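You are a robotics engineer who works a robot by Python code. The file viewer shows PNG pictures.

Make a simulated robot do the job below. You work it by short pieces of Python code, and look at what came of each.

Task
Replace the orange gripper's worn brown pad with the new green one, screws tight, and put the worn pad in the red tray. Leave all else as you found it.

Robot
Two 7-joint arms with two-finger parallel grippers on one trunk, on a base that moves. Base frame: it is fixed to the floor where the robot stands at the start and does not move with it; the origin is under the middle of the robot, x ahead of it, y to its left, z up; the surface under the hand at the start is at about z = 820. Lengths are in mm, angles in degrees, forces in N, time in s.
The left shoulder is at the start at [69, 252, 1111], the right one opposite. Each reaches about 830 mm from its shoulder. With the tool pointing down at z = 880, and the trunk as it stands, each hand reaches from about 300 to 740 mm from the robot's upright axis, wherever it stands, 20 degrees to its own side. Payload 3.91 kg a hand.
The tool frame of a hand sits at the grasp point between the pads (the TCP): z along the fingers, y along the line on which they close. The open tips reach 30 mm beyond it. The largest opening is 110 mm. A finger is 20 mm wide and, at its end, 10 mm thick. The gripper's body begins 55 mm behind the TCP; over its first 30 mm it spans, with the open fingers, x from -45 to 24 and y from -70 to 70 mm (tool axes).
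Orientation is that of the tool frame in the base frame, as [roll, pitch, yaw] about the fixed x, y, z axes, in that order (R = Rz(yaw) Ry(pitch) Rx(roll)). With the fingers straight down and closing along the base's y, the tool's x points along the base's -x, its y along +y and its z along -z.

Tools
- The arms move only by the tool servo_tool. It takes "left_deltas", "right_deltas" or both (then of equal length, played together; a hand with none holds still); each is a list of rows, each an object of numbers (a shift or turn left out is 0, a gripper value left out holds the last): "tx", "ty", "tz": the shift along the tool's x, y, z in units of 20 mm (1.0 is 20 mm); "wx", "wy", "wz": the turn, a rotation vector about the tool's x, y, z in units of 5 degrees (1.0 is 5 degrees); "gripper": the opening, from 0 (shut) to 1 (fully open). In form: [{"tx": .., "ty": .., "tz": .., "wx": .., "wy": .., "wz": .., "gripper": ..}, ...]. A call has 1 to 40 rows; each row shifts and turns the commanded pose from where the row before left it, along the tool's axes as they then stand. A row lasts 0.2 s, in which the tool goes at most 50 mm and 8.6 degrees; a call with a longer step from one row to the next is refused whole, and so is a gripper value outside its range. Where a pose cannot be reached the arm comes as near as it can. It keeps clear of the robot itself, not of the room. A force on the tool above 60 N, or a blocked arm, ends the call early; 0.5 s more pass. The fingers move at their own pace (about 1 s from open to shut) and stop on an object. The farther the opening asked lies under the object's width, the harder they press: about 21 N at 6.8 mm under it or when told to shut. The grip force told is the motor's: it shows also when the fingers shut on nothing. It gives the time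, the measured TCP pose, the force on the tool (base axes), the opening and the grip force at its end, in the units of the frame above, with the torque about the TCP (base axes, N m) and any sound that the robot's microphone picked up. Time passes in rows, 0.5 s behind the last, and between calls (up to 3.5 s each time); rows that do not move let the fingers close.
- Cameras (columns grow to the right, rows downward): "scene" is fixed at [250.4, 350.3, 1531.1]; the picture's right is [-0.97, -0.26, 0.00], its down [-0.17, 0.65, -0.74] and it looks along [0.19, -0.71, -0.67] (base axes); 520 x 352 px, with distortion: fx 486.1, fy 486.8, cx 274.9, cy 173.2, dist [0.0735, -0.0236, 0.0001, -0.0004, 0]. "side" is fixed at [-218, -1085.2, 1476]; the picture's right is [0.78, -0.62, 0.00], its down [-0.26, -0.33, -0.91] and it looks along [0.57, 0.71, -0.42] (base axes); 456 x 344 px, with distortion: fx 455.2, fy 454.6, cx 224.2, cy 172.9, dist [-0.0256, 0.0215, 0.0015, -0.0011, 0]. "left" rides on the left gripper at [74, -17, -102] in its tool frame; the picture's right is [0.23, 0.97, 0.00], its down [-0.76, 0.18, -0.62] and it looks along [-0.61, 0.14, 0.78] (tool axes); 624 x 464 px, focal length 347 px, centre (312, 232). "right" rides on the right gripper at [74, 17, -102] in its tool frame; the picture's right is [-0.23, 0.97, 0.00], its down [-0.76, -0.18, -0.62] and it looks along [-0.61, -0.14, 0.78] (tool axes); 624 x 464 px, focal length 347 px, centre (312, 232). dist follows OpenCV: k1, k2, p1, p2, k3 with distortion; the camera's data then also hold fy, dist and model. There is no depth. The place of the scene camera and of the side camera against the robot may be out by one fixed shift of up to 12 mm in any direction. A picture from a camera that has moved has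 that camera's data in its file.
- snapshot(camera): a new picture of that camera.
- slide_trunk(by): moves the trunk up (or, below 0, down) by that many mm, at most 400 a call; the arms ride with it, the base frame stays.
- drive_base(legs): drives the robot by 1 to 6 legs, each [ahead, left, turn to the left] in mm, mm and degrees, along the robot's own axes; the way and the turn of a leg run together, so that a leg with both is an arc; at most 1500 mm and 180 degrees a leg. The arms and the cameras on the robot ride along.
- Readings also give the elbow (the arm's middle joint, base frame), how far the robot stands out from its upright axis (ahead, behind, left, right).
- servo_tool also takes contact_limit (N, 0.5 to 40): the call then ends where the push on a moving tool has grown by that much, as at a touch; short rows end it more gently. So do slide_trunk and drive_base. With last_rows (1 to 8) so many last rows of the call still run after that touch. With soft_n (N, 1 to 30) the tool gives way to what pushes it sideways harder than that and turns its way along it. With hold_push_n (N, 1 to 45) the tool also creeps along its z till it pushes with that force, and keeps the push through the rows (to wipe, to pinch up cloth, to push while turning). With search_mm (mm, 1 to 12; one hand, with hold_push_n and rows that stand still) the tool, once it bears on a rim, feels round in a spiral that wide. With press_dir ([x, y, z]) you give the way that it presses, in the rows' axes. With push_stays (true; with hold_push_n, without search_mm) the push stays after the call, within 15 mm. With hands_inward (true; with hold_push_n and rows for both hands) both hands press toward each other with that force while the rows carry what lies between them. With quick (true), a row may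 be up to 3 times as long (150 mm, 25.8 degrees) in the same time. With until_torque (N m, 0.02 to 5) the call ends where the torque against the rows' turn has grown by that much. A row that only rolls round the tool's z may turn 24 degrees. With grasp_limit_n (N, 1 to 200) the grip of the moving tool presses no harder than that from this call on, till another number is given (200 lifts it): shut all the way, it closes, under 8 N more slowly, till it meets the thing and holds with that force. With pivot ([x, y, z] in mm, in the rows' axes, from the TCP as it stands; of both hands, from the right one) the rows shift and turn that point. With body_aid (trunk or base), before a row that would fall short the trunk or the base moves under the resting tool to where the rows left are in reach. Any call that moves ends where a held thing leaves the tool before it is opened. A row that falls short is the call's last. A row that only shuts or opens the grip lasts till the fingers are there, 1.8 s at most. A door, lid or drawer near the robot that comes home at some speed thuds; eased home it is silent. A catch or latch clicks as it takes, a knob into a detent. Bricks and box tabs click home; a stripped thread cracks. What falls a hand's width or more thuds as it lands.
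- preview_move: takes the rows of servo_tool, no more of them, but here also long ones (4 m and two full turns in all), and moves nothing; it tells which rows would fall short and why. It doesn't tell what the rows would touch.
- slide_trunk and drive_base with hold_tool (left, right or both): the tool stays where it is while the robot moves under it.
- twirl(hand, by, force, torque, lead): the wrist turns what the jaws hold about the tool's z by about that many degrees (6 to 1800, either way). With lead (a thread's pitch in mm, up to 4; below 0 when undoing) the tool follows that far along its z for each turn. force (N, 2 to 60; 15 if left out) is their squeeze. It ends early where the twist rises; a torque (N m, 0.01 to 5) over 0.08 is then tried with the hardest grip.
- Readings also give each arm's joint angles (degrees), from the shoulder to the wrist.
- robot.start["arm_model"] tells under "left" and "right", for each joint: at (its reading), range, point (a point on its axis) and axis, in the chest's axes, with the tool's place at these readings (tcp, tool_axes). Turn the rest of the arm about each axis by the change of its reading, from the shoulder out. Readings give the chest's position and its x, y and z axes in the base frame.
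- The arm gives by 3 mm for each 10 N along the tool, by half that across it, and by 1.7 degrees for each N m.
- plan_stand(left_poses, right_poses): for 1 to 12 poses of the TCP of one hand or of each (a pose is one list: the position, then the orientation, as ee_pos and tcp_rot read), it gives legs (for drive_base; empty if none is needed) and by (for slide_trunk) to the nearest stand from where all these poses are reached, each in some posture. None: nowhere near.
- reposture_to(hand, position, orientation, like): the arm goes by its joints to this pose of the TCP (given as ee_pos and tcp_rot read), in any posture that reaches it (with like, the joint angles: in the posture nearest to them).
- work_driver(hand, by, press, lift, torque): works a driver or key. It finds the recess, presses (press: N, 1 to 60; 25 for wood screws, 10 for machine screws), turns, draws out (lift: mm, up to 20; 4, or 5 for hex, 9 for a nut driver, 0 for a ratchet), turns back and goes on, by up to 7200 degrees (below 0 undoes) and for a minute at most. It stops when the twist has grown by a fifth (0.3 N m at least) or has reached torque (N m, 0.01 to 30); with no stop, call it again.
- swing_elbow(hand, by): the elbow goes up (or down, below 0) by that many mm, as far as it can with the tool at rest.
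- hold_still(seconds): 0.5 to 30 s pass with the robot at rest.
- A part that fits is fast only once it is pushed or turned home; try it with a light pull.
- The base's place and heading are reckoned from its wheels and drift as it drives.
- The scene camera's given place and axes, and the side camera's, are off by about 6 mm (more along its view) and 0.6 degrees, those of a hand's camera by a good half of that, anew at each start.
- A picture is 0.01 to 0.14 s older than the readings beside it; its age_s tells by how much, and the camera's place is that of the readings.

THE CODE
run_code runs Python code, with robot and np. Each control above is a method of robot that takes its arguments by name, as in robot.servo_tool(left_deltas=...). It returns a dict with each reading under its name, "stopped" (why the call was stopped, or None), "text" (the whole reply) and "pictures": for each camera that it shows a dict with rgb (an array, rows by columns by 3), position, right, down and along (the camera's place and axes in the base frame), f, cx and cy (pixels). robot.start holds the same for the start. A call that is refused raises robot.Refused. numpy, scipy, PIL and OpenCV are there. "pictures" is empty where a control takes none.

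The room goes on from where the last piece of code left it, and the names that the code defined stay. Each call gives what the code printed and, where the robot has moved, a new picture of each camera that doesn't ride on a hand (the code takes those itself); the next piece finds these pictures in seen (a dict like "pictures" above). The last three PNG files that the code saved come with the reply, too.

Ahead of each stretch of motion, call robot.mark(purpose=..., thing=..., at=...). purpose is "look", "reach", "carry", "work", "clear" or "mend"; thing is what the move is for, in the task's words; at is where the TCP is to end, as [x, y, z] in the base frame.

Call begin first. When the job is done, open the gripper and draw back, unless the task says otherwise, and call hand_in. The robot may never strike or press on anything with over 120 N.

Request:
begin()

```text
The code runs in /workdir/runs/start0.
time_s: 0.0
left_ee_pos: [430.3, 7.2, 1091.8]
left_tcp_rot: [180.0, -0.1, -180.0]
left_contact_force: [0.6, -0.2, -0.7]
left_ft_torque: [-0.04, 0.0, 0.0]
left_finger_gap: 109.9
left_gripper_force: 0.0
left_joint angles: [127.9, 12.0, -70.5, 96.8, 101.9, -109.8, 88.4]
left_elbow: [393.6, 294.4, 1173.3]
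right_ee_pos: [342.0, -265.7, 1189.0]
right_tcp_rot: [180.0, -0.1, -180.0]
right_contact_force: [0.1, 0.2, 0.8]
right_ft_torque: [0.02, -0.04, -0.03]
right_finger_gap: 109.9
right_gripper_force: 0.0
right_joint angles: [23.1, 134.4, 39.7, 117.8, 142.2, -90.4, 46.8]
right_elbow: [117.1, -474.1, 1351.9]
trunk travel left (down, up): [-375.0, 139.0]
robot x, y, heading: [2.6, 3.5, 0.1]
stands out: [485.0, 300.0, 358.0, 556.0]
chest position: [51.8, -0.1, 1119.6]
chest axes: [[0.8749, 0.0, -0.4843], [0.0, 1.0, 0.0], [0.4843, 0.0, 0.8749]]
at 0 s; pictures: scene, side
```

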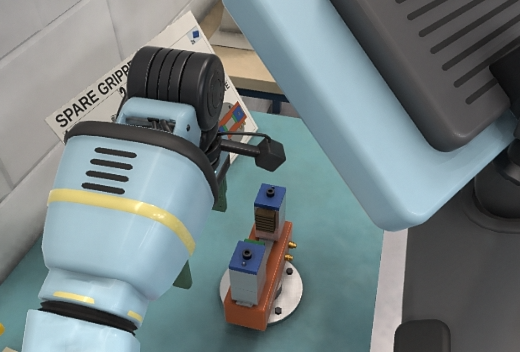

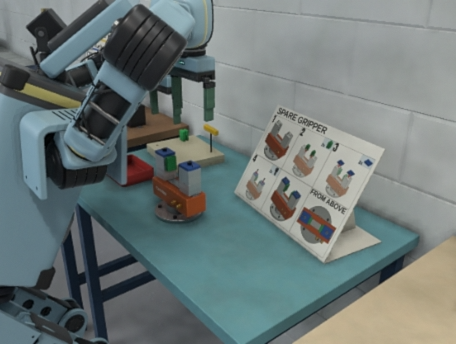

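```python
from PIL import Image
import cv2, json
def save(p,name,scale=1,crop=None):
    im=Image.fromarray(p['rgb'] if isinstance(p,dict) else p)
    if crop: im=im.crop(crop)
    if scale!=1: im=im.resize((int(im.width*scale),int(im.height*scale)),Image.LANCZOS)
    im.save(name)
print(robot.start.keys())
print({k:v for k,v in robot.start['pictures']['scene'].items() if k!='rgb'})
L0=robot.snapshot(camera='left'); R0=robot.snapshot(camera='right')
print(L0.keys()); print(L0['text'])
L0=L0['pictures']['left']; R0=R0['pictures']['right']
print({k:v for k,v in L0.items() if k!='rgb'})
print({k:v for k,v in R0.items() if k!='rgb'})
save(L0,'l0.png',2); save(R0,'r0.png',2)
save(robot.start['pictures']['side'],'s0.png',4,(100,80,400,280))
print(robot.start['arm_model'])
```

```text
dict_keys(['stopped', 'text', 'time_s', 'left_ee_pos', 'left_tcp_rot', 'left_contact_force', 'left_ft_torque', 'left_finger_gap', 'left_gripper_force', 'left_joint angles', 'left_elbow', 'right_ee_pos', 'right_tcp_rot', 'right_contact_force', 'right_ft_torque', 'right_finger_gap', 'right_gripper_force', 'right_joint angles', 'right_elbow', 'trunk travel left (down, up)', 'robot x, y, heading', 'stands out', 'chest position', 'chest axes', 'pictures', 'arm_model'])
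{'position': array([ 250.4,  350.3, 1531.1]), 'right': array([-0.9659, -0.2589,  0.    ]), 'down': array([-0.1744,  0.6506, -0.7391]), 'along': array([ 0.1914, -0.7139, -0.6735]), 'f': 486.1, 'cx': 274.9, 'cy': 173.2, 'fy': 486.8, 'dist': array([ 0.0735, -0.0236,  0.0001, -0.0004,  0.    ]), 'model': 'radial', 'age_s': 0.095}
dict_keys(['stopped', 'text', 'taken', 'pictures'])
taken
{'position': array([ 358. ,   -9.6, 1194.6]), 'right': array([-0.2271,  0.9738,  0.0013]), 'down': array([0.7622, 0.177 , 0.6227]), 'along': array([ 0.6062,  0.1423, -0.7825]), 'f': 346.8, 'cx': 312.0, 'cy': 232.0, 'age_s': 0.038}
{'position': array([ 267.2, -249.7, 1290.2]), 'right': array([ 2.281e-01,  9.737e-01, -7.000e-04]), 'down': array([ 0.7611, -0.1779,  0.6238]), 'along': array([ 0.6072, -0.1428, -0.7816]), 'f': 346.8, 'cx': 312.0, 'cy': 232.0, 'age_s': 0.034}
{'left': {'at': [127.94, 11.99, -70.52, 96.81, 101.92, -109.84, 88.42], 'range': [[-66.0, 170.0], [-23.0, 147.0], [-147.0, 147.0], [2.0, 144.0], [-164.0, 164.0], [-115.0, 115.0], [-172.0, 172.0]], 'point': [[20.0, 182.0, 0.0], [20.0, 252.0, 0.0], [97.0, 272.7, 60.0], [275.2, 293.5, 211.7], [284.1, 204.0, 261.4], [254.5, 7.6, 326.0], [281.1, 7.6, 277.9]], 'axis': [[0.0, -1.0, 0.0], [-0.6149, 0.0, 0.7886], [-0.7714, -0.2078, -0.6014], [0.6343, -0.3262, -0.7009], [0.1416, 0.9403, -0.3095], [-0.8746, -0.0276, -0.4841], [-0.4843, -0.0001, 0.8749]], 'slides': [False, False, False, False, False, False, False], 'tcp': [346.5, 7.6, 159.8], 'tool_axes': [[-0.8749, 0.0, -0.4843], [0.0, 1.0, 0.0001], [0.4843, 0.0001, -0.8749]]}, 'right': {'at': [23.12, 134.37, 39.67, 117.83, 142.21, -90.4, 46.76], 'range': [[-66.0, 170.0], [-23.0, 147.0], [-147.0, 147.0], [2.0, 144.0], [-164.0, 164.0], [-115.0, 115.0], [-172.0, 172.0]], 'point': [[20.0, -182.0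, 0.0], [20.0, -252.0, 0.0], [-7.4, -323.4, 64.2], [-55.5, -476.5, 235.7], [3.2, -417.6, 296.1], [127.6, -265.4, 366.7], [154.3, -265.4, 318.6]], 'axis': [[0.0, -1.0, 0.0], [-0.9197, 0.0, -0.3926], [-0.2746, -0.7148, 0.6432], [-0.8031, 0.5383, 0.2554], [0.5958, 0.7285, 0.3381], [0.6371, -0.685, 0.3533], [0.4848, -0.0001, -0.8746]], 'slides': [False, False, False, False, False, False, False], 'tcp': [219.8, -265.4, 200.6], 'tool_axes': [[-0.8746, -0.0001, -0.4848], [0.0, 1.0, -0.0001], [0.4848, -0.0001, -0.8746]]}}
at 0 s; pictures: l0.png, r0.png, s0.png
```

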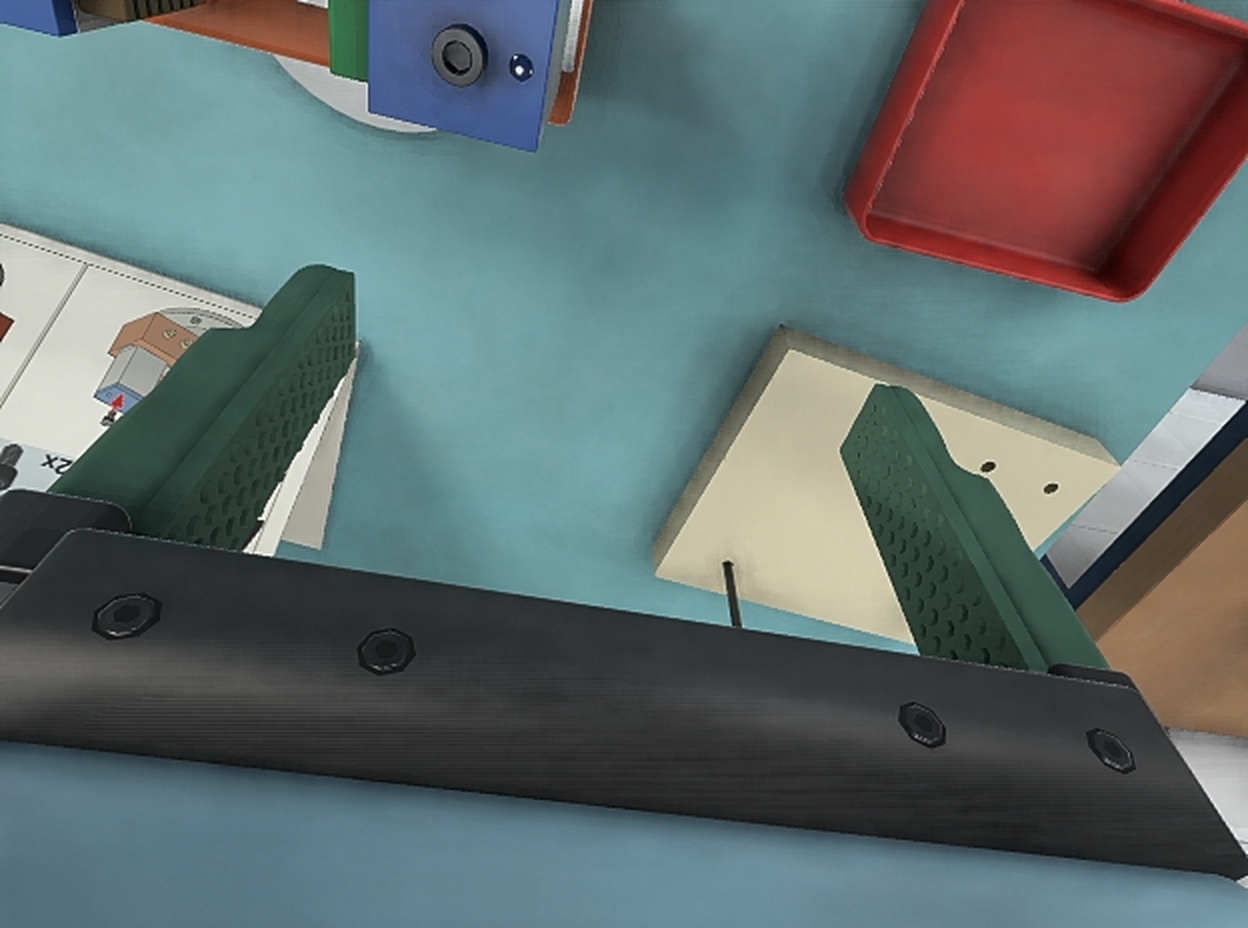

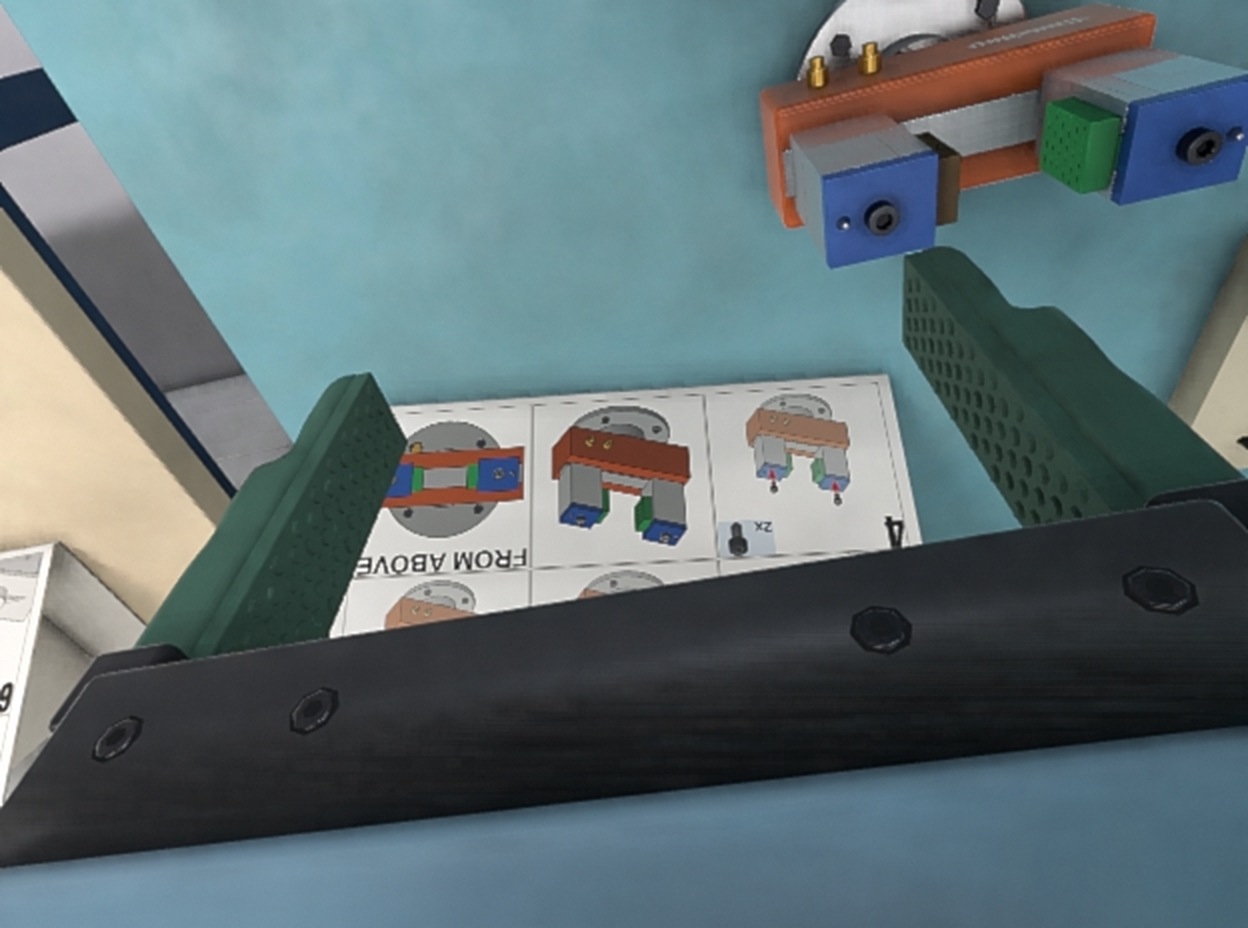

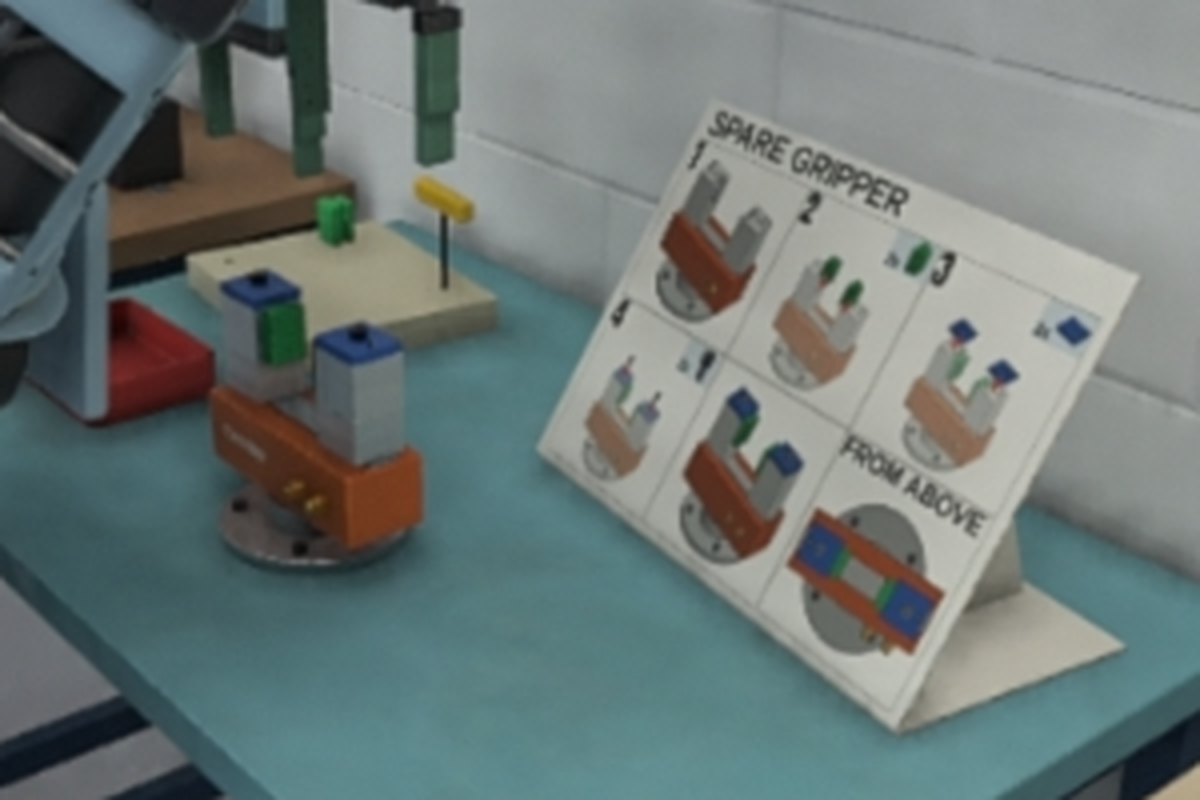

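```python
from scipy.spatial.transform import Rotation as Rot
S0=robot.start['pictures']['scene']; D0=robot.start['pictures']['side']
def ray(p,u,v):
    fy=p.get('fy',p['f'])
    if 'dist' in p:
        K=np.array([[p['f'],0,p['cx']],[0,fy,p['cy']],[0,0,1.]])
        x,y=cv2.undistortPoints(np.array([[[u,v]]],float),K,np.array(p['dist'],float))[0,0]
    else: x,y=(u-p['cx'])/p['f'],(v-p['cy'])/fy
    d=np.array(p['along'])+x*np.array(p['right'])+y*np.array(p['down'])
    return np.array(p['position'],float),d/np.linalg.norm(d)
def proj(p,X):
    X=np.array(X,float)-p['position']
    z=X@p['along']; x=X@p['right']/z; y=X@p['down']/z
    if 'dist' in p:
        k1,k2,p1,p2,k3=p['dist']; r=x*x+y*y; g=1+k1*r+k2*r*r+k3*r**3
        x,y=x*g+2*p1*x*y+p2*(r+2*x*x), y*g+p1*(r+2*y*y)+2*p2*x*y
    return np.stack([p['f']*x+p['cx'],p.get('fy',p['f'])*y+p['cy']],-1)
def onz(p,u,v,z):
    o,d=ray(p,u,v); return o+d*(z-o[2])/d[2]
def tri(*obs):
    A=np.zeros((3,3));b=np.zeros(3);rs=[]
    for p,u,v in obs:
        o,d=ray(p,u,v);M=np.eye(3)-np.outer(d,d);A+=M;b+=M@o;rs.append((o,M))
    X=np.linalg.solve(A,b)
    return X.round(1),[round(float(np.linalg.norm(M@(X-o))),1) for o,M in rs]
def zoom(p,name,box,s=None,grid=True,marks=None,gamma=1.0):
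    from PIL import ImageDraw
    x0,y0,x1,y1=[int(round(b)) for b in box]
    if s is None: s=max(1,int(1100/max(x1-x0,y1-y0)))
    a=p['rgb']
    if gamma!=1: a=(255*(a/255.)**gamma).astype(np.uint8)
    im=Image.fromarray(a).crop((x0,y0,x1,y1)).resize(((x1-x0)*s,(y1-y0)*s),Image.BICUBIC)
    d=ImageDraw.Draw(im)
    if grid:
        st=10 if x1-x0<160 else 20
        for x in range((x0//st+1)*st,x1,st):
            X=(x-x0+.5)*s; d.line([(X,0),(X,8)],fill='yellow'); d.text((X+2,8),str(x),fill='yellow')
        for y in range((y0//st+1)*st,y1,st):
            Y=(y-y0+.5)*s; d.line([(0,Y),(8,Y)],fill='yellow'); d.text((10,Y-4),str(y),fill='yellow')
        for x in range((x0//st+1)*st,x1,st):
            for y in range((y0//st+1)*st,y1,st):
                X=(x-x0+.5)*s;Y=(y-y0+.5)*s; d.ellipse([X-1,Y-1,X+1,Y+1],fill='yellow')
    if marks is not None:
        for u,v in marks:
            X=(u-x0+.5)*s;Y=(v-y0+.5)*s
            d.line([(X-5,Y),(X+5,Y)],fill='magenta');d.line([(X,Y-5),(X,Y+5)],fill='magenta')
    im.save(name)
zoom(S0,'a.png',(205,170,325,340))
zoom(D0,'b.png',(130,110,240,230))
zoom(R0,'c.png',(370,0,624,150))
```

```text
at 0 s; pictures: a.png, b.png, c.png
```

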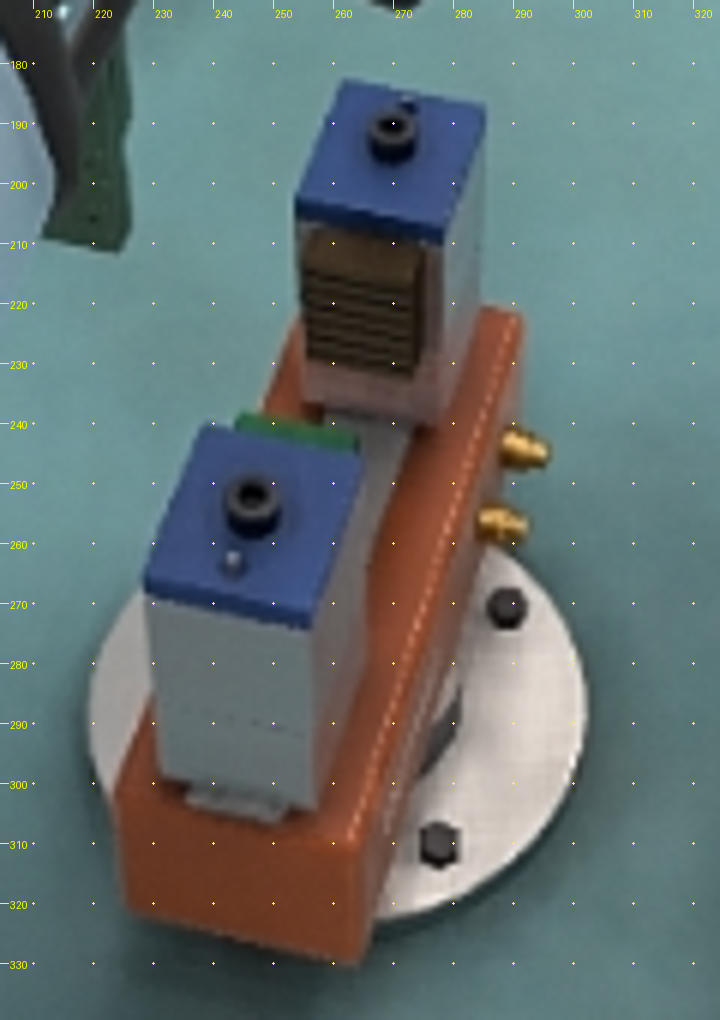

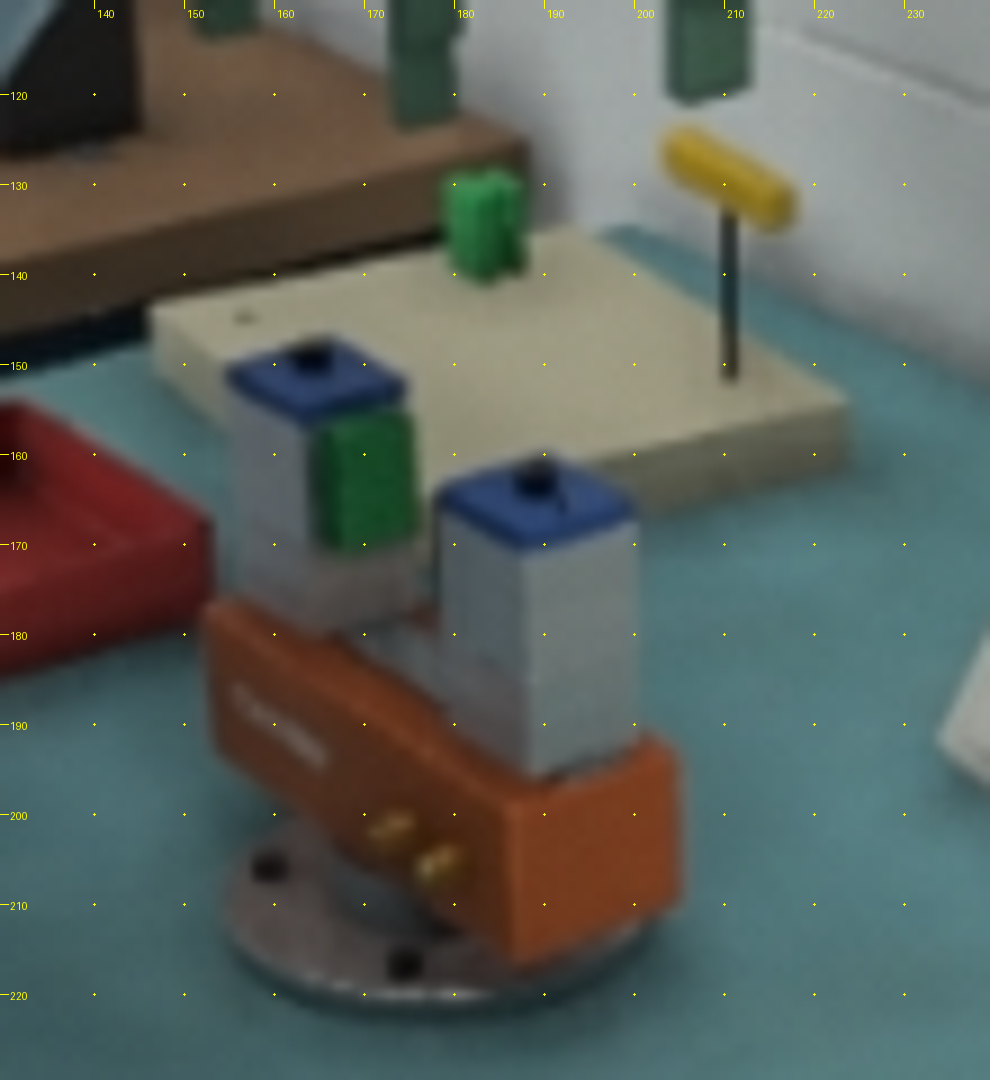

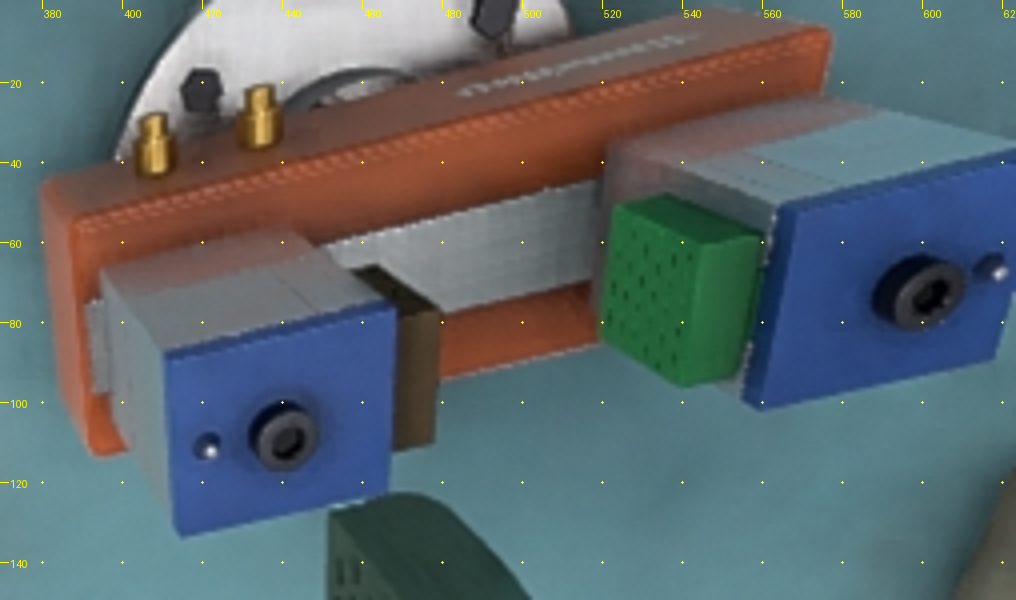

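```python
print('screw brown',tri((S0,269.7,191),(D0,189,162),(R0,440.6,109.5)))
print('screw green',tri((S0,246.3,252.3),(D0,164,148.3),(R0,601,73.5),(L0,228.5,28.3)))
print('screw green hand',tri((R0,601,73.5),(L0,228.5,28.3)))
print('pin g',tri((R0,618.5,67),(L0,260,34.5),(S0,243.3,262.5)))
print('pin b',tri((R0,421.5,111.7),(S0,272.3,186.5)))
for n,(a,b) in dict(c1=((410.5,88),(285.3,187)),c2=((414.5,133),(262,182.7)),c3=((466.5,122),(253.7,203)),c4=((468,76.3),(278.5,207.5))).items():
    print(n,tri((R0,*a),(S0,*b)))
print('key base',tri((L0,363.7,282.5),(D0,210.6,151.7)))
print('block corner',tri((L0,327.5,288),(D0,223.6,154.2)))
print('block corner2',tri((L0,559,232),(D0,146,143.6)))
print('hole',tri((L0,525,244),(D0,156.7,144.8)),tri((L0,494,233.5),(D0,156.7,144.8)))
zoom(L0,'a.png',(300,140,600,340))
zoom(D0,'b.png',(225,95,385,270))
zoom(S0,'c.png',(130,0,330,180))
```

```text
screw brown (array([ 393.7, -167.8, 1002.6]), [4.0, 1.3, 4.8])
screw green (array([ 393.4,  -43.9, 1002.4]), [3.3, 2.0, 5.1, 1.5])
screw green hand (array([393.1, -43. , 995.8]), [1.8, 1.8])
pin g (array([393.5, -29.4, 996.2]), [4.2, 1.7, 4.0])
pin b (array([ 393.9, -183.2,  996.5]), [4.2, 4.2])
c1 (array([ 373.8, -190.6,  993.4]), [4.9, 4.9])
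c2 (array([ 412.9, -189.5,  994.1]), [4.2, 4.2])
c3 (array([ 413.3, -144.2,  992.9]), [3.9, 3.9])
c4 (array([ 374. , -144.8,  993.5]), [3.7, 3.7])
key base (array([693.9, 142.9, 858. ]), [2.5, 2.5])
block corner (array([717.4,  96.6, 857.1]), [2.4, 2.4])
block corner2 (array([543.1, 339.3, 868.6]), [0.4, 0.4])
hole (array([573.4, 315.4, 863.5]), [0.6, 0.6]) (array([540. , 243. , 895.3]), [6.1, 6.1])
at 0 s; pictures: a.png, b.png, c.png
```

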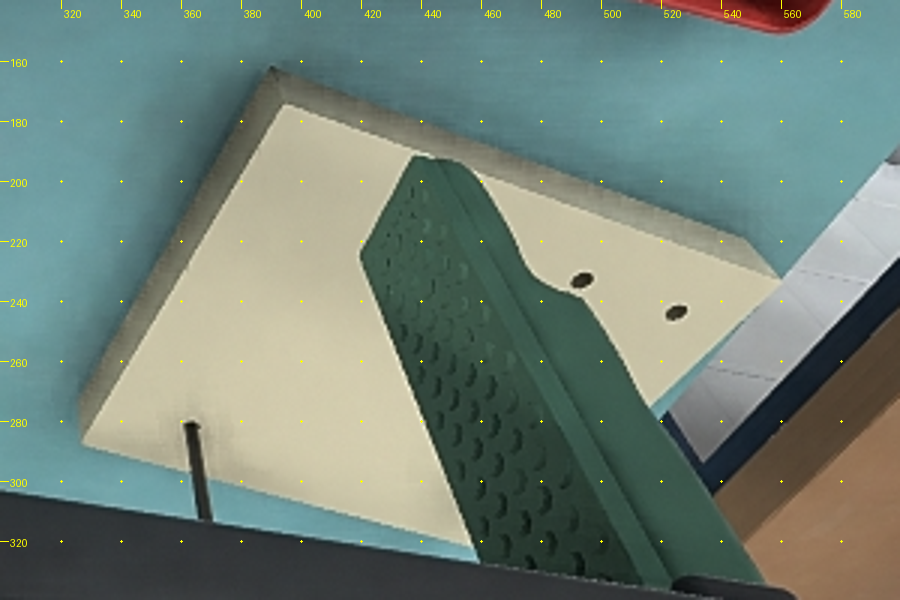

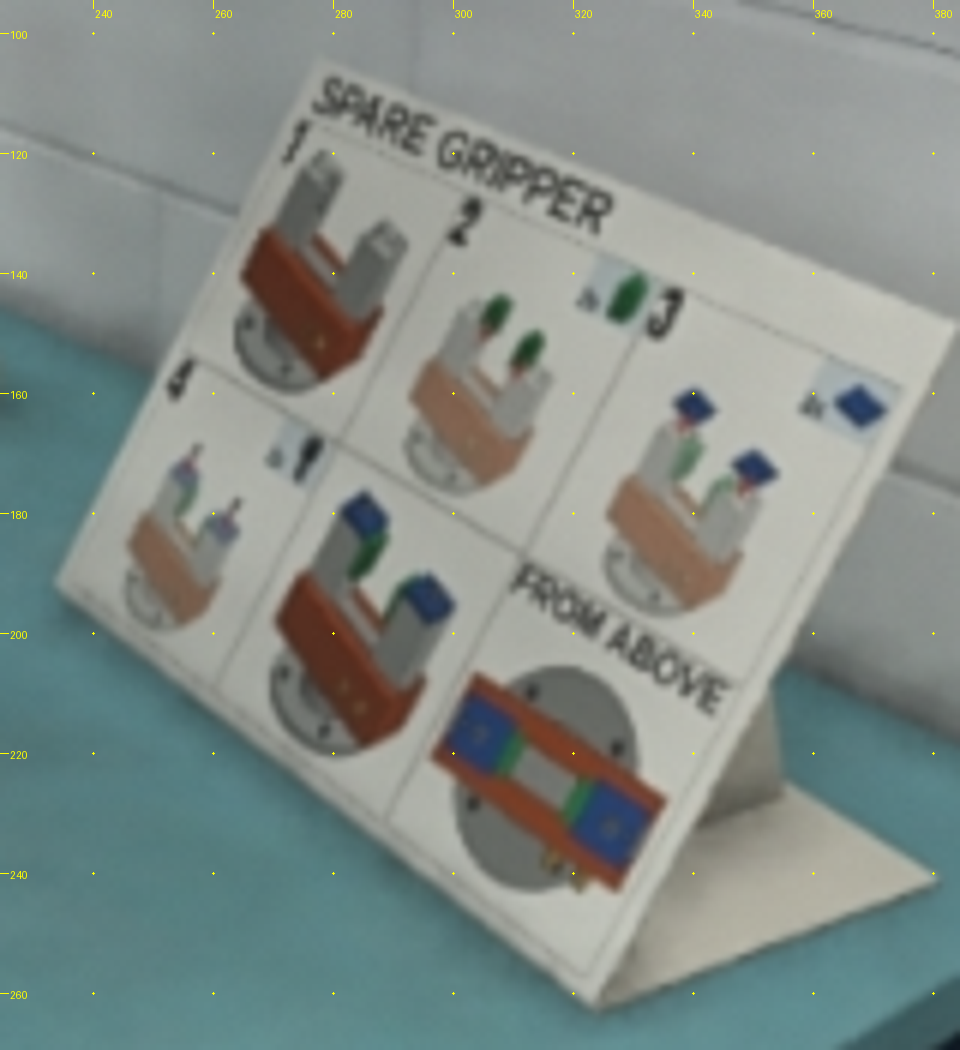

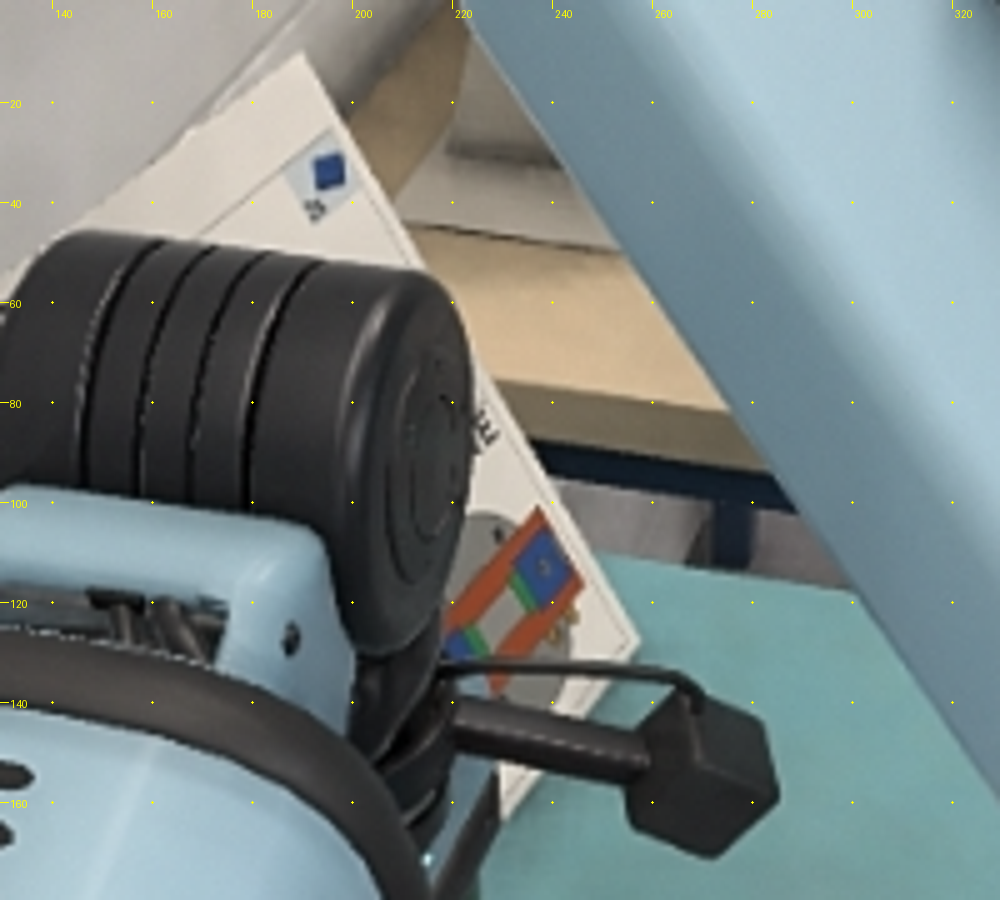

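```python
for z in (845,850,857):
    print(z,'key',onz(L0,363.7,281.5,z).round(0),onz(D0,210.6,151.7,z).round(0),'pad',onz(D0,183,139.5,z).round(0))
    print('  block',[onz(L0,*q,z).round(0) for q in [(327.5,288),(394.5,174.5),(559,232)]],[onz(D0,*q,z).round(0) for q in [(223.6,154.2),(146,143.6),(193,135)]])
print('block bottom',[onz(L0,*q,820).round(0) for q in [(326,273),(390.5,162),(548.5,219)]], onz(D0,223.6,161.5,820))
o,d=ray(D0,210.5,129.5); t=((np.array([694,143])-o[:2])@d[:2])/(d[:2]@d[:2]); H=o+t*d; print('handle',H)
print(onz(D0,204.5,126,H[2]),onz(D0,216.5,133,H[2]))
print('tray',[onz(L0,*q,855).round(0) for q in [(432,118),(565,150),(623,70),(470,0)]],onz(D0,153,167,855))
print('card',tri((D0,384,148),(S0,190,10)),tri((D0,324,263),(S0,257.5,127.5)),onz(D0,233.5,191.5,820),onz(L0,180,172,820),onz(R0,444,188,820))
print(onz(D0,277.5,104,1040))
def Rm(rpy): return Rot.from_euler('xyz',rpy,degrees=True).as_matrix()
def down(yaw): return Rm([180,0,yaw])
for yaw in (90,180,-90):
    print(yaw, down(yaw).round(2).tolist())
    print(robot.plan_stand(left_poses=[[694,143,940,180,0,yaw],[694,143,1040,180,0,yaw],[393,-167,1100,180,0,yaw],[393,-167,975,180,0,yaw],[680,290,880,180,0,yaw]])['text'])
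```

```text
845 key [701. 148. 845.] [717. 171. 845.] pad [710. 343. 845.]
  block [array([727., 100., 845.]), array([526., 126., 845.]), array([557., 364., 845.])] [array([740., 122., 845.]), array([572., 395., 845.]), array([771., 362., 845.])]
850 key [696. 146. 850.] [710. 161. 850.] pad [702. 332. 850.]
  block [array([721.,  99., 850.]), array([524., 125., 850.]), array([554., 359., 850.])] [array([732., 113., 850.]), array([566., 383., 850.]), array([763., 350., 850.])]
857 key [690. 143. 857.] [700. 148. 857.] pad [692. 316. 857.]
  block [array([714.,  97., 857.]), array([520., 122., 857.]), array([550., 351., 857.])] [array([722.,  99., 857.]), array([557., 367., 857.]), array([752., 334., 857.])]
block bottom [array([721.,  97., 820.]), array([523., 125., 820.]), array([555., 363., 820.])] [733.9752162  114.85204785 820.        ]
handle [696.00896036 141.50313599 944.64542946]
[702.17011327 185.80859475 944.64542946] [690.1103113   99.05330473 944.64542946]
tray [array([453., 135., 855.]), array([453., 287., 855.]), array([373., 286., 855.]), array([356., 123., 855.])] [467.74691386 162.19092202 855.        ]
card (array([ 675.3, -553.3, 1093.9]), [0.2, 0.2]) (array([ 528.1, -533.6,  831.1]), [3.1, 3.1]) [607.97876397 -94.47277725 820.        ] [ 593.83484952 -118.51246105  820.        ] [ 593.47221261 -112.96501799  820.        ]
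[ 873.32738588   -8.48650587 1040.        ]
90 [[0.0, 1.0, 0.0], [1.0, -0.0, -0.0], [0.0, 0.0, -1.0]]
legs: [[75.0, 0.0, 0.0], [0.0, 0.0, -15.0]]
by: 0.0
180 [[-1.0, 0.0, 0.0], [0.0, 1.0, 0.0], [0.0, 0.0, -1.0]]
legs: [[75.0, 0.0, 0.0], [0.0, 0.0, -15.0]]
by: 0.0
-90 [[0.0, -1.0, -0.0], [-1.0, -0.0, -0.0], [0.0, 0.0, -1.0]]
legs: [[75.0, 0.0, 0.0], [0.0, 0.0, -15.0]]
by: 0.0
at 0 s; pictures: scene, side
```

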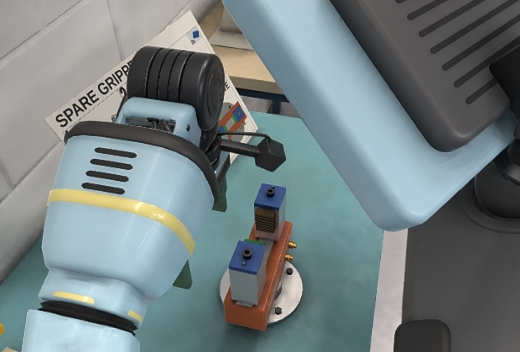

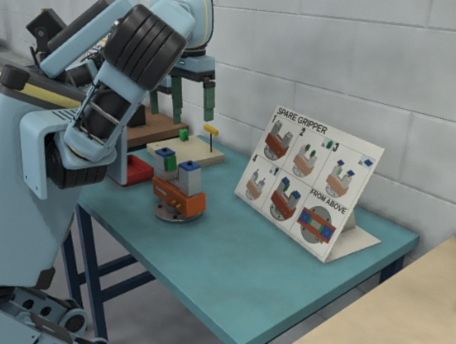

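```python
ST=dict(robot.start)
def pose(h,r=None):
    r=r or ST
    return np.array(r[h+'_ee_pos'],float),Rm(r[h+'_tcp_rot'])
def rows_between(p0,R0_,p1,R1,n=1,g=None):
    # straight line + slerp
    rv=Rot.from_matrix(R0_.T@R1).as_rotvec()
    out=[];Rc=R0_
    for i in range(n):
        t=Rc.T@(np.array(p1,float)-p0)/n/20; w=np.degrees(rv)/n/5
        r=dict(tx=t[0],ty=t[1],tz=t[2],wx=w[0],wy=w[1],wz=w[2])
        r={k:float(v) for k,v in r.items()}
        if g is not None: r['gripper']=g
        out.append(r); Rc=Rc@Rot.from_rotvec(rv/n).as_matrix()
    return out
def prev(h,wps):
    p,R=pose(h);rows=[]
    for q,yaw in wps:
        R1=down(yaw) if np.isscalar(yaw) else yaw
        rows+=rows_between(p,R,q,R1); p,R=np.array(q,float),R1
    r=robot.preview_move(**{h+'_deltas':rows}); print(r['text']); return r
for yaw in (82,-98):
    print('---',yaw)
    r=prev('left',[([696,146,1020],yaw),([696,146,943],yaw),([696,146,1000],yaw),([600,50,1120],yaw),([393,-167,1130],yaw)])
print(r.keys())
print('pad'); prev('left',[([690,315,980],172),([690,315,890],172)])
```

```text
--- 82
left hand would fall short: row 5 (row 5: the arm would meet the robot's body; short by 65.0 mm and 0.0 degrees; the last pose is in reach with the trunk moved by 100.0 mm; with body_aid the robot looks for a place from which the rows are in reach)
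--- -98
left hand would fall short: row 1, 5 (row 1: the arm is stretched; short by 3.0 mm and 1.0 degrees; the last pose is in reach with the trunk moved by 100.0 mm; with body_aid the robot looks for a place from which the rows are in reach)
dict_keys(['stopped', 'text', 'left hand would fall short', 'pictures'])
pad
every row is in reach
at 0 s; pictures: scene, side
```

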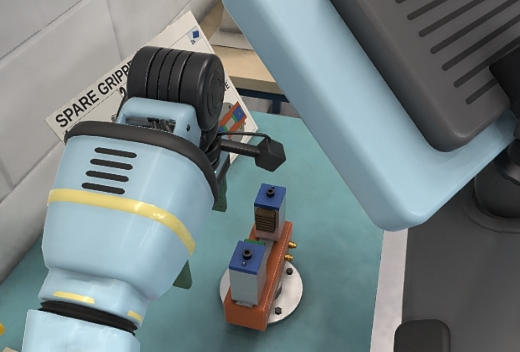

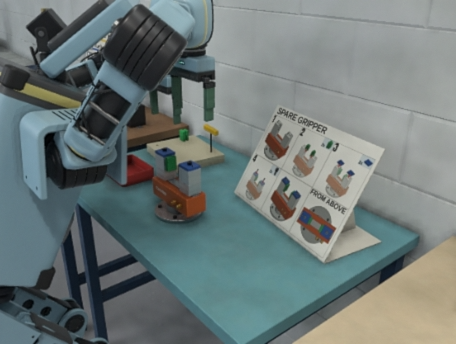

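```python
def P(x,y,z,yaw): return [x,y,z,180,0,yaw]
keyp=[P(696,146,943,82),P(696,146,1000,82)]
padp=[P(690,315,895,82),P(690,315,940,82)]
scr=[P(393,-167,1125,82),P(393,-167,1125,170),P(393,-140,1000,90),P(393,-140,1060,90)]
tray=[P(400,210,900,90)]
for name,lp,rp in [('all',keyp+padp+scr+tray,[P(393,-167,1015,-90),P(393,-167,1060,-90)]),('all2',keyp+padp+scr+tray,[P(393,-167,1015,90),P(393,-167,1060,90)]),('key+scr',keyp+scr,None),('scr',scr,None),('rightkey',padp+scr[2:]+tray,keyp+scr[:2])]:
    kw=dict(left_poses=lp)
    if rp: kw['right_poses']=rp
    print(name,robot.plan_stand(**kw)['text'].replace('\n',' '))
for z in (1000,1060,1100,1120):
  for yaw in (82,130,180,-98):
    print(z,yaw,end=' '); prev('left',[([420,-100,z+10],yaw),([393,-160,z],yaw)])
```

```text
all legs: [[75.0, 0.0, 0.0], [0.0, 0.0, -15.0]] by: 100.0
all2 legs: [[75.0, 0.0, 0.0], [0.0, 0.0, -15.0]] by: 100.0
key+scr legs: [[75.0, 0.0, 0.0], [0.0, 0.0, -15.0]] by: 0.0
scr legs: [[0.0, -75.0, 0.0]] by: 0.0
rightkey legs: None by: None
1000 82 every row is in reach
1000 130 every row is in reach
1000 180 every row is in reach
1000 -98 left hand would fall short: row 2 (row 2: the arm would meet the robot's body; short by 16.0 mm and 0.0 degrees; another posture of the arm reaches the last pose; with body_aid the robot looks for a place from which the rows are in reach)
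1060 82 left hand would fall short: row 2 (row 2: the arm would meet the robot's body; short by 15.0 mm and 0.0 degrees; the last pose is in reach with the trunk moved by 50.0 mm; with body_aid the robot looks for a place from which the rows are in reach)
1060 130 left hand would fall short: row 2 (row 2: the arm would meet the robot's body; short by 15.0 mm and 0.0 degrees; the last pose is in reach with the trunk moved by 50.0 mm; with body_aid the robot looks for a place from which the rows are in reach)
1060 180 left hand would fall short: row 2 (row 2: the arm would meet the robot's body; short by 20.0 mm and 0.0 degrees; the last pose is in reach with the trunk moved by 50.0 mm; with body_aid the robot looks for a place from which the rows are in reach)
1060 -98 left hand would fall short: row 2 (row 2: the arm would meet the robot's body; short by 22.0 mm and 0.0 degrees; the last pose is in reach with the trunk moved by 50.0 mm; with body_aid the robot looks for a place from which the rows are in reach)
1100 82 left hand would fall short: row 2 (row 2: the arm would meet the robot's body; short by 30.0 mm and 0.0 degrees; the last pose is in reach with the trunk moved by 100.0 mm; with body_aid the robot looks for a place from which the rows are in reach)
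1100 130 left hand would fall short: row 2 (row 2: the arm would meet the robot's body; short by 29.0 mm and 0.0 degrees; the last pose is in reach with the trunk moved by 100.0 mm; with body_aid the robot looks for a place from which the rows are in reach)
1100 180 left hand would fall short: row 2 (row 2: the arm would meet the robot's body; short by 32.0 mm and 0.0 degrees; the last pose is in reach with the trunk moved by 100.0 mm; with body_aid the robot looks for a place from which the rows are in reach)
1100 -98 left hand would fall short: row 2 (row 2: the arm would meet the robot's body; short by 29.0 mm and 0.0 degrees; the last pose is in reach with the trunk moved by 100.0 mm; with body_aid the robot looks for a place from which the rows are in reach)
1120 82 left hand would fall short: row 2 (row 2: the arm would meet the robot's body; short by 37.0 mm and 0.0 degrees; the last pose is in reach with the trunk moved by 100.0 mm; with body_aid the robot looks for a place from which the rows are in reach)
1120 130 left hand would fall short: row 2 (row 2: the arm would meet the robot's body; short by 35.0 mm and 0.0 degrees; the last pose is in reach with the trunk moved by 100.0 mm; with body_aid the robot looks for a place from which the rows are in reach)
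1120 180 left hand would fall short: row 2 (row 2: the arm would meet the robot's body; short by 38.0 mm and 0.0 degrees; the last pose is in reach with the trunk moved by 100.0 mm; with body_aid the robot looks for a place from which the rows are in reach)
1120 -98 left hand would fall short: row 2 (row 2: the arm would meet the robot's body; short by 29.0 mm and 0.0 degrees; the last pose is in reach with the trunk moved by 100.0 mm; with body_aid the robot looks for a place from which the rows are in reach)
at 0 s; pictures: scene, side
```

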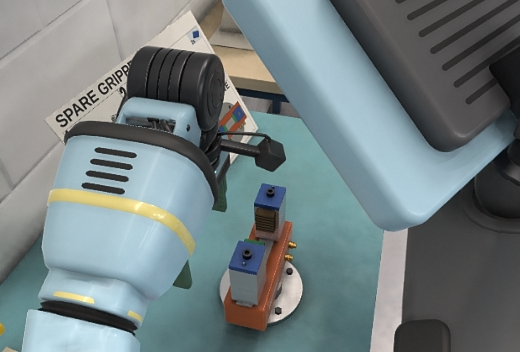

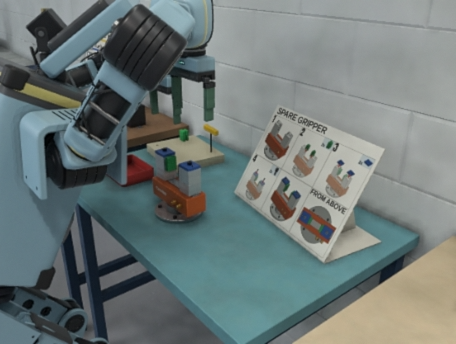

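```python
print('table edge',[onz(S0,*q,820).round(0) for q in [(384,235),(370,350),(301,118)]],[onz(D0,*q,820).round(0) for q in [(76,198),(232,342),(418,237)]])
def emu(h,wps,dx,dy,th):
    Rz=Rot.from_euler('z',-th,degrees=True).as_matrix()
    p,R=pose(h);rows=[]
    for q,yaw in wps:
        q=Rz@(np.array(q,float)-[dx,dy,0]); R1=Rz@(down(yaw) if np.isscalar(yaw) else yaw)
        rows+=rows_between(p,R,q,R1); p,R=q,R1
    r=robot.preview_move(**{h+'_deltas':rows}); return r['text']
import re
for st in [(0,0,-15),(0,0,-20),(0,0,-25),(0,-40,-15),(0,0,-30)]:
  for yk in (82,-98):
    ys=82 if yk==82 else -130
    t1=emu('left',[([696,146,1030],yk),([696,146,943],yk),([696,146,1000],yk),([600,50,1130],yk),([393,-167,1140],ys),([393,-167,1110],ys)],*st)
    t2=emu('left',[([393,-130,1060],yk),([393,-130,990],yk),([393,-130,1070],yk),([400,210,1050],yk),([400,210,900],yk),([690,315,960],yk),([690,315,890],yk)],*st)
    print(st,yk,'\n  ',t1[:200],'\n  ',t2[:200])
```

```text
table edge [array([ 207., -289.,  820.]), array([206., -51., 820.]), array([ 443., -616.,  820.])] [array([199., 175., 820.]), array([ 201., -582.,  820.]), array([ 822., -605.,  820.])]
(0, 0, -15) 82 
   every row is in reach 
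   every row is in reach
(0, 0, -15) -98 
   every row is in reach 
   every row is in reach
(0, 0, -20) 82 
   every row is in reach 
   left hand would fall short: row 5 (row 5: joint 4 at its end (1 is at the shoulder); short by 60.0 mm and 0.0 degrees; another posture of the arm reaches the last pose; with body_aid the robot looks f
(0, 0, -20) -98 
   every row is in reach 
   left hand would fall short: row 4, 5 (row 4: joint 1, 7 at its end (1 is at the shoulder); short by 305.0 mm and 0.0 degrees; another posture of the arm reaches the last pose; with body_aid the robot 
(0, 0, -25) 82 
   every row is in reach 
   left hand would fall short: row 5 (row 5: joint 4 at its end (1 is at the shoulder); short by 120.0 mm and 0.0 degrees; another posture of the arm reaches the last pose; with body_aid the robot looks 
(0, 0, -25) -98 
   every row is in reach 
   left hand would fall short: row 1, 2, 3, 4, 5 (row 1: joint 1, 7 at its end (1 is at the shoulder); short by 2.0 mm and 3.0 degrees; another posture of the arm reaches the last pose; with body_aid the
(0, -40, -15) 82 
   every row is in reach 
   every row is in reach
(0, -40, -15) -98 
   every row is in reach 
   every row is in reach
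(0, 0, -30) 82 
   every row is in reach 
   left hand would fall short: row 4, 5, 6 (row 4: joint 4 at its end (1 is at the shoulder); short by 61.0 mm and 0.0 degrees; another posture of the arm reaches the last pose; with body_aid the robot l
(0, 0, -30) -98 
   every row is in reach 
   left hand would fall short: row 1, 2, 3, 4, 5, 6 (row 1: joint 1, 7 at its end (1 is at the shoulder); short by 7.0 mm and 8.0 degrees; another posture of the arm reaches the last pose; with body_aid
at 0 s; pictures: scene, side
```

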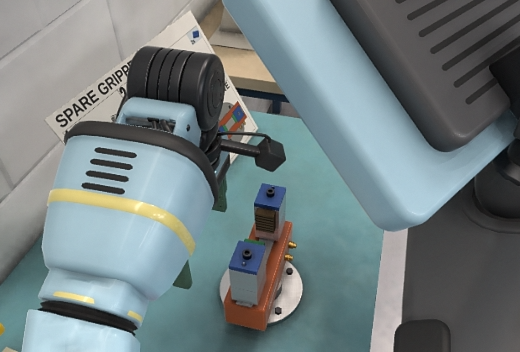

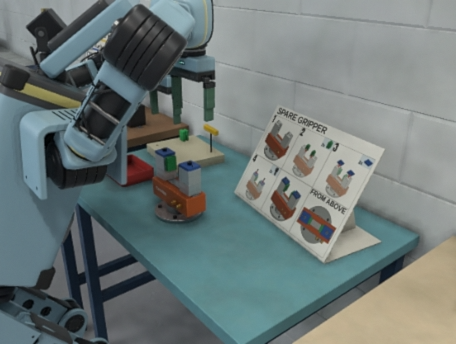

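```python
for th in (-15,-18):
  for q in ([393,-167,1130],[383,-187,1150],[373,-207,1160]):
    print(th,q,emu('left',[([696,146,1030],82),([696,146,943],82),([696,146,1000],82),([600,50,1130],82),(q,82),(q,160),(q,82),(q,0)],0,0,th)[:220])
for yaw in (90,180,-90):
    print('right',yaw,emu('right',[([300,-420,1150],170),([393,-200,1100],yaw),([393,-167,1012],yaw),([393,-167,1070],yaw),([380,-380,1080],yaw)],0,0,-15)[:200])
for h,pic,n in (('left',L0,'a.png'),('right',R0,'b.png')):
    p,R=pose(h)
    print(R.T@(pic['position']-p),[(R.T@pic[k]).round(4) for k in ('right','down','along')])
    pts=[p+R@np.array([x,y,z]) for x in (-10,10) for y in (-55,55,-65,65) for z in (30,0,-30)]
    zoom(pic,n,(60,100,560,340),s=3,marks=proj(pic,pts),gamma=0.7)
```

```text
-15 [393, -167, 1130] every row is in reach
-15 [383, -187, 1150] every row is in reach
-15 [373, -207, 1160] every row is in reach
-18 [393, -167, 1130] every row is in reach
-18 [383, -187, 1150] every row is in reach
-18 [373, -207, 1160] every row is in reach
right 90 right hand would fall short: row 2, 3, 4, 5 (row 2: joint 2 at its end (1 is at the shoulder); short by 30.0 mm and 9.0 degrees; another posture of the arm reaches the last pose; with body_aid the rob
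right 180 right hand would fall short: row 2, 3, 4, 5 (row 2: joint 2 at its end (1 is at the shoulder); short by 29.0 mm and 1.0 degrees; another posture of the arm reaches the last pose; with body_aid the rob
right -90 right hand would fall short: row 2, 3, 4, 5 (row 2: joint 2 at its end (1 is at the shoulder); short by 29.0 mm and 11.0 degrees; another posture of the arm reaches the last pose; with body_aid the ro
[  72.47930964  -16.8        -102.67365619] [array([ 2.271e-01,  9.738e-01, -9.000e-04]), array([-0.7611,  0.177 , -0.624 ]), array([-0.6076,  0.1423,  0.7814])]
[  74.9765133   16.        -101.0692953] [array([-2.281e-01,  9.737e-01,  3.000e-04]), array([-0.76  , -0.1779, -0.6251]), array([-0.6086, -0.1428,  0.7805])]
at 0 s; pictures: scene, side, a.png, b.png
```

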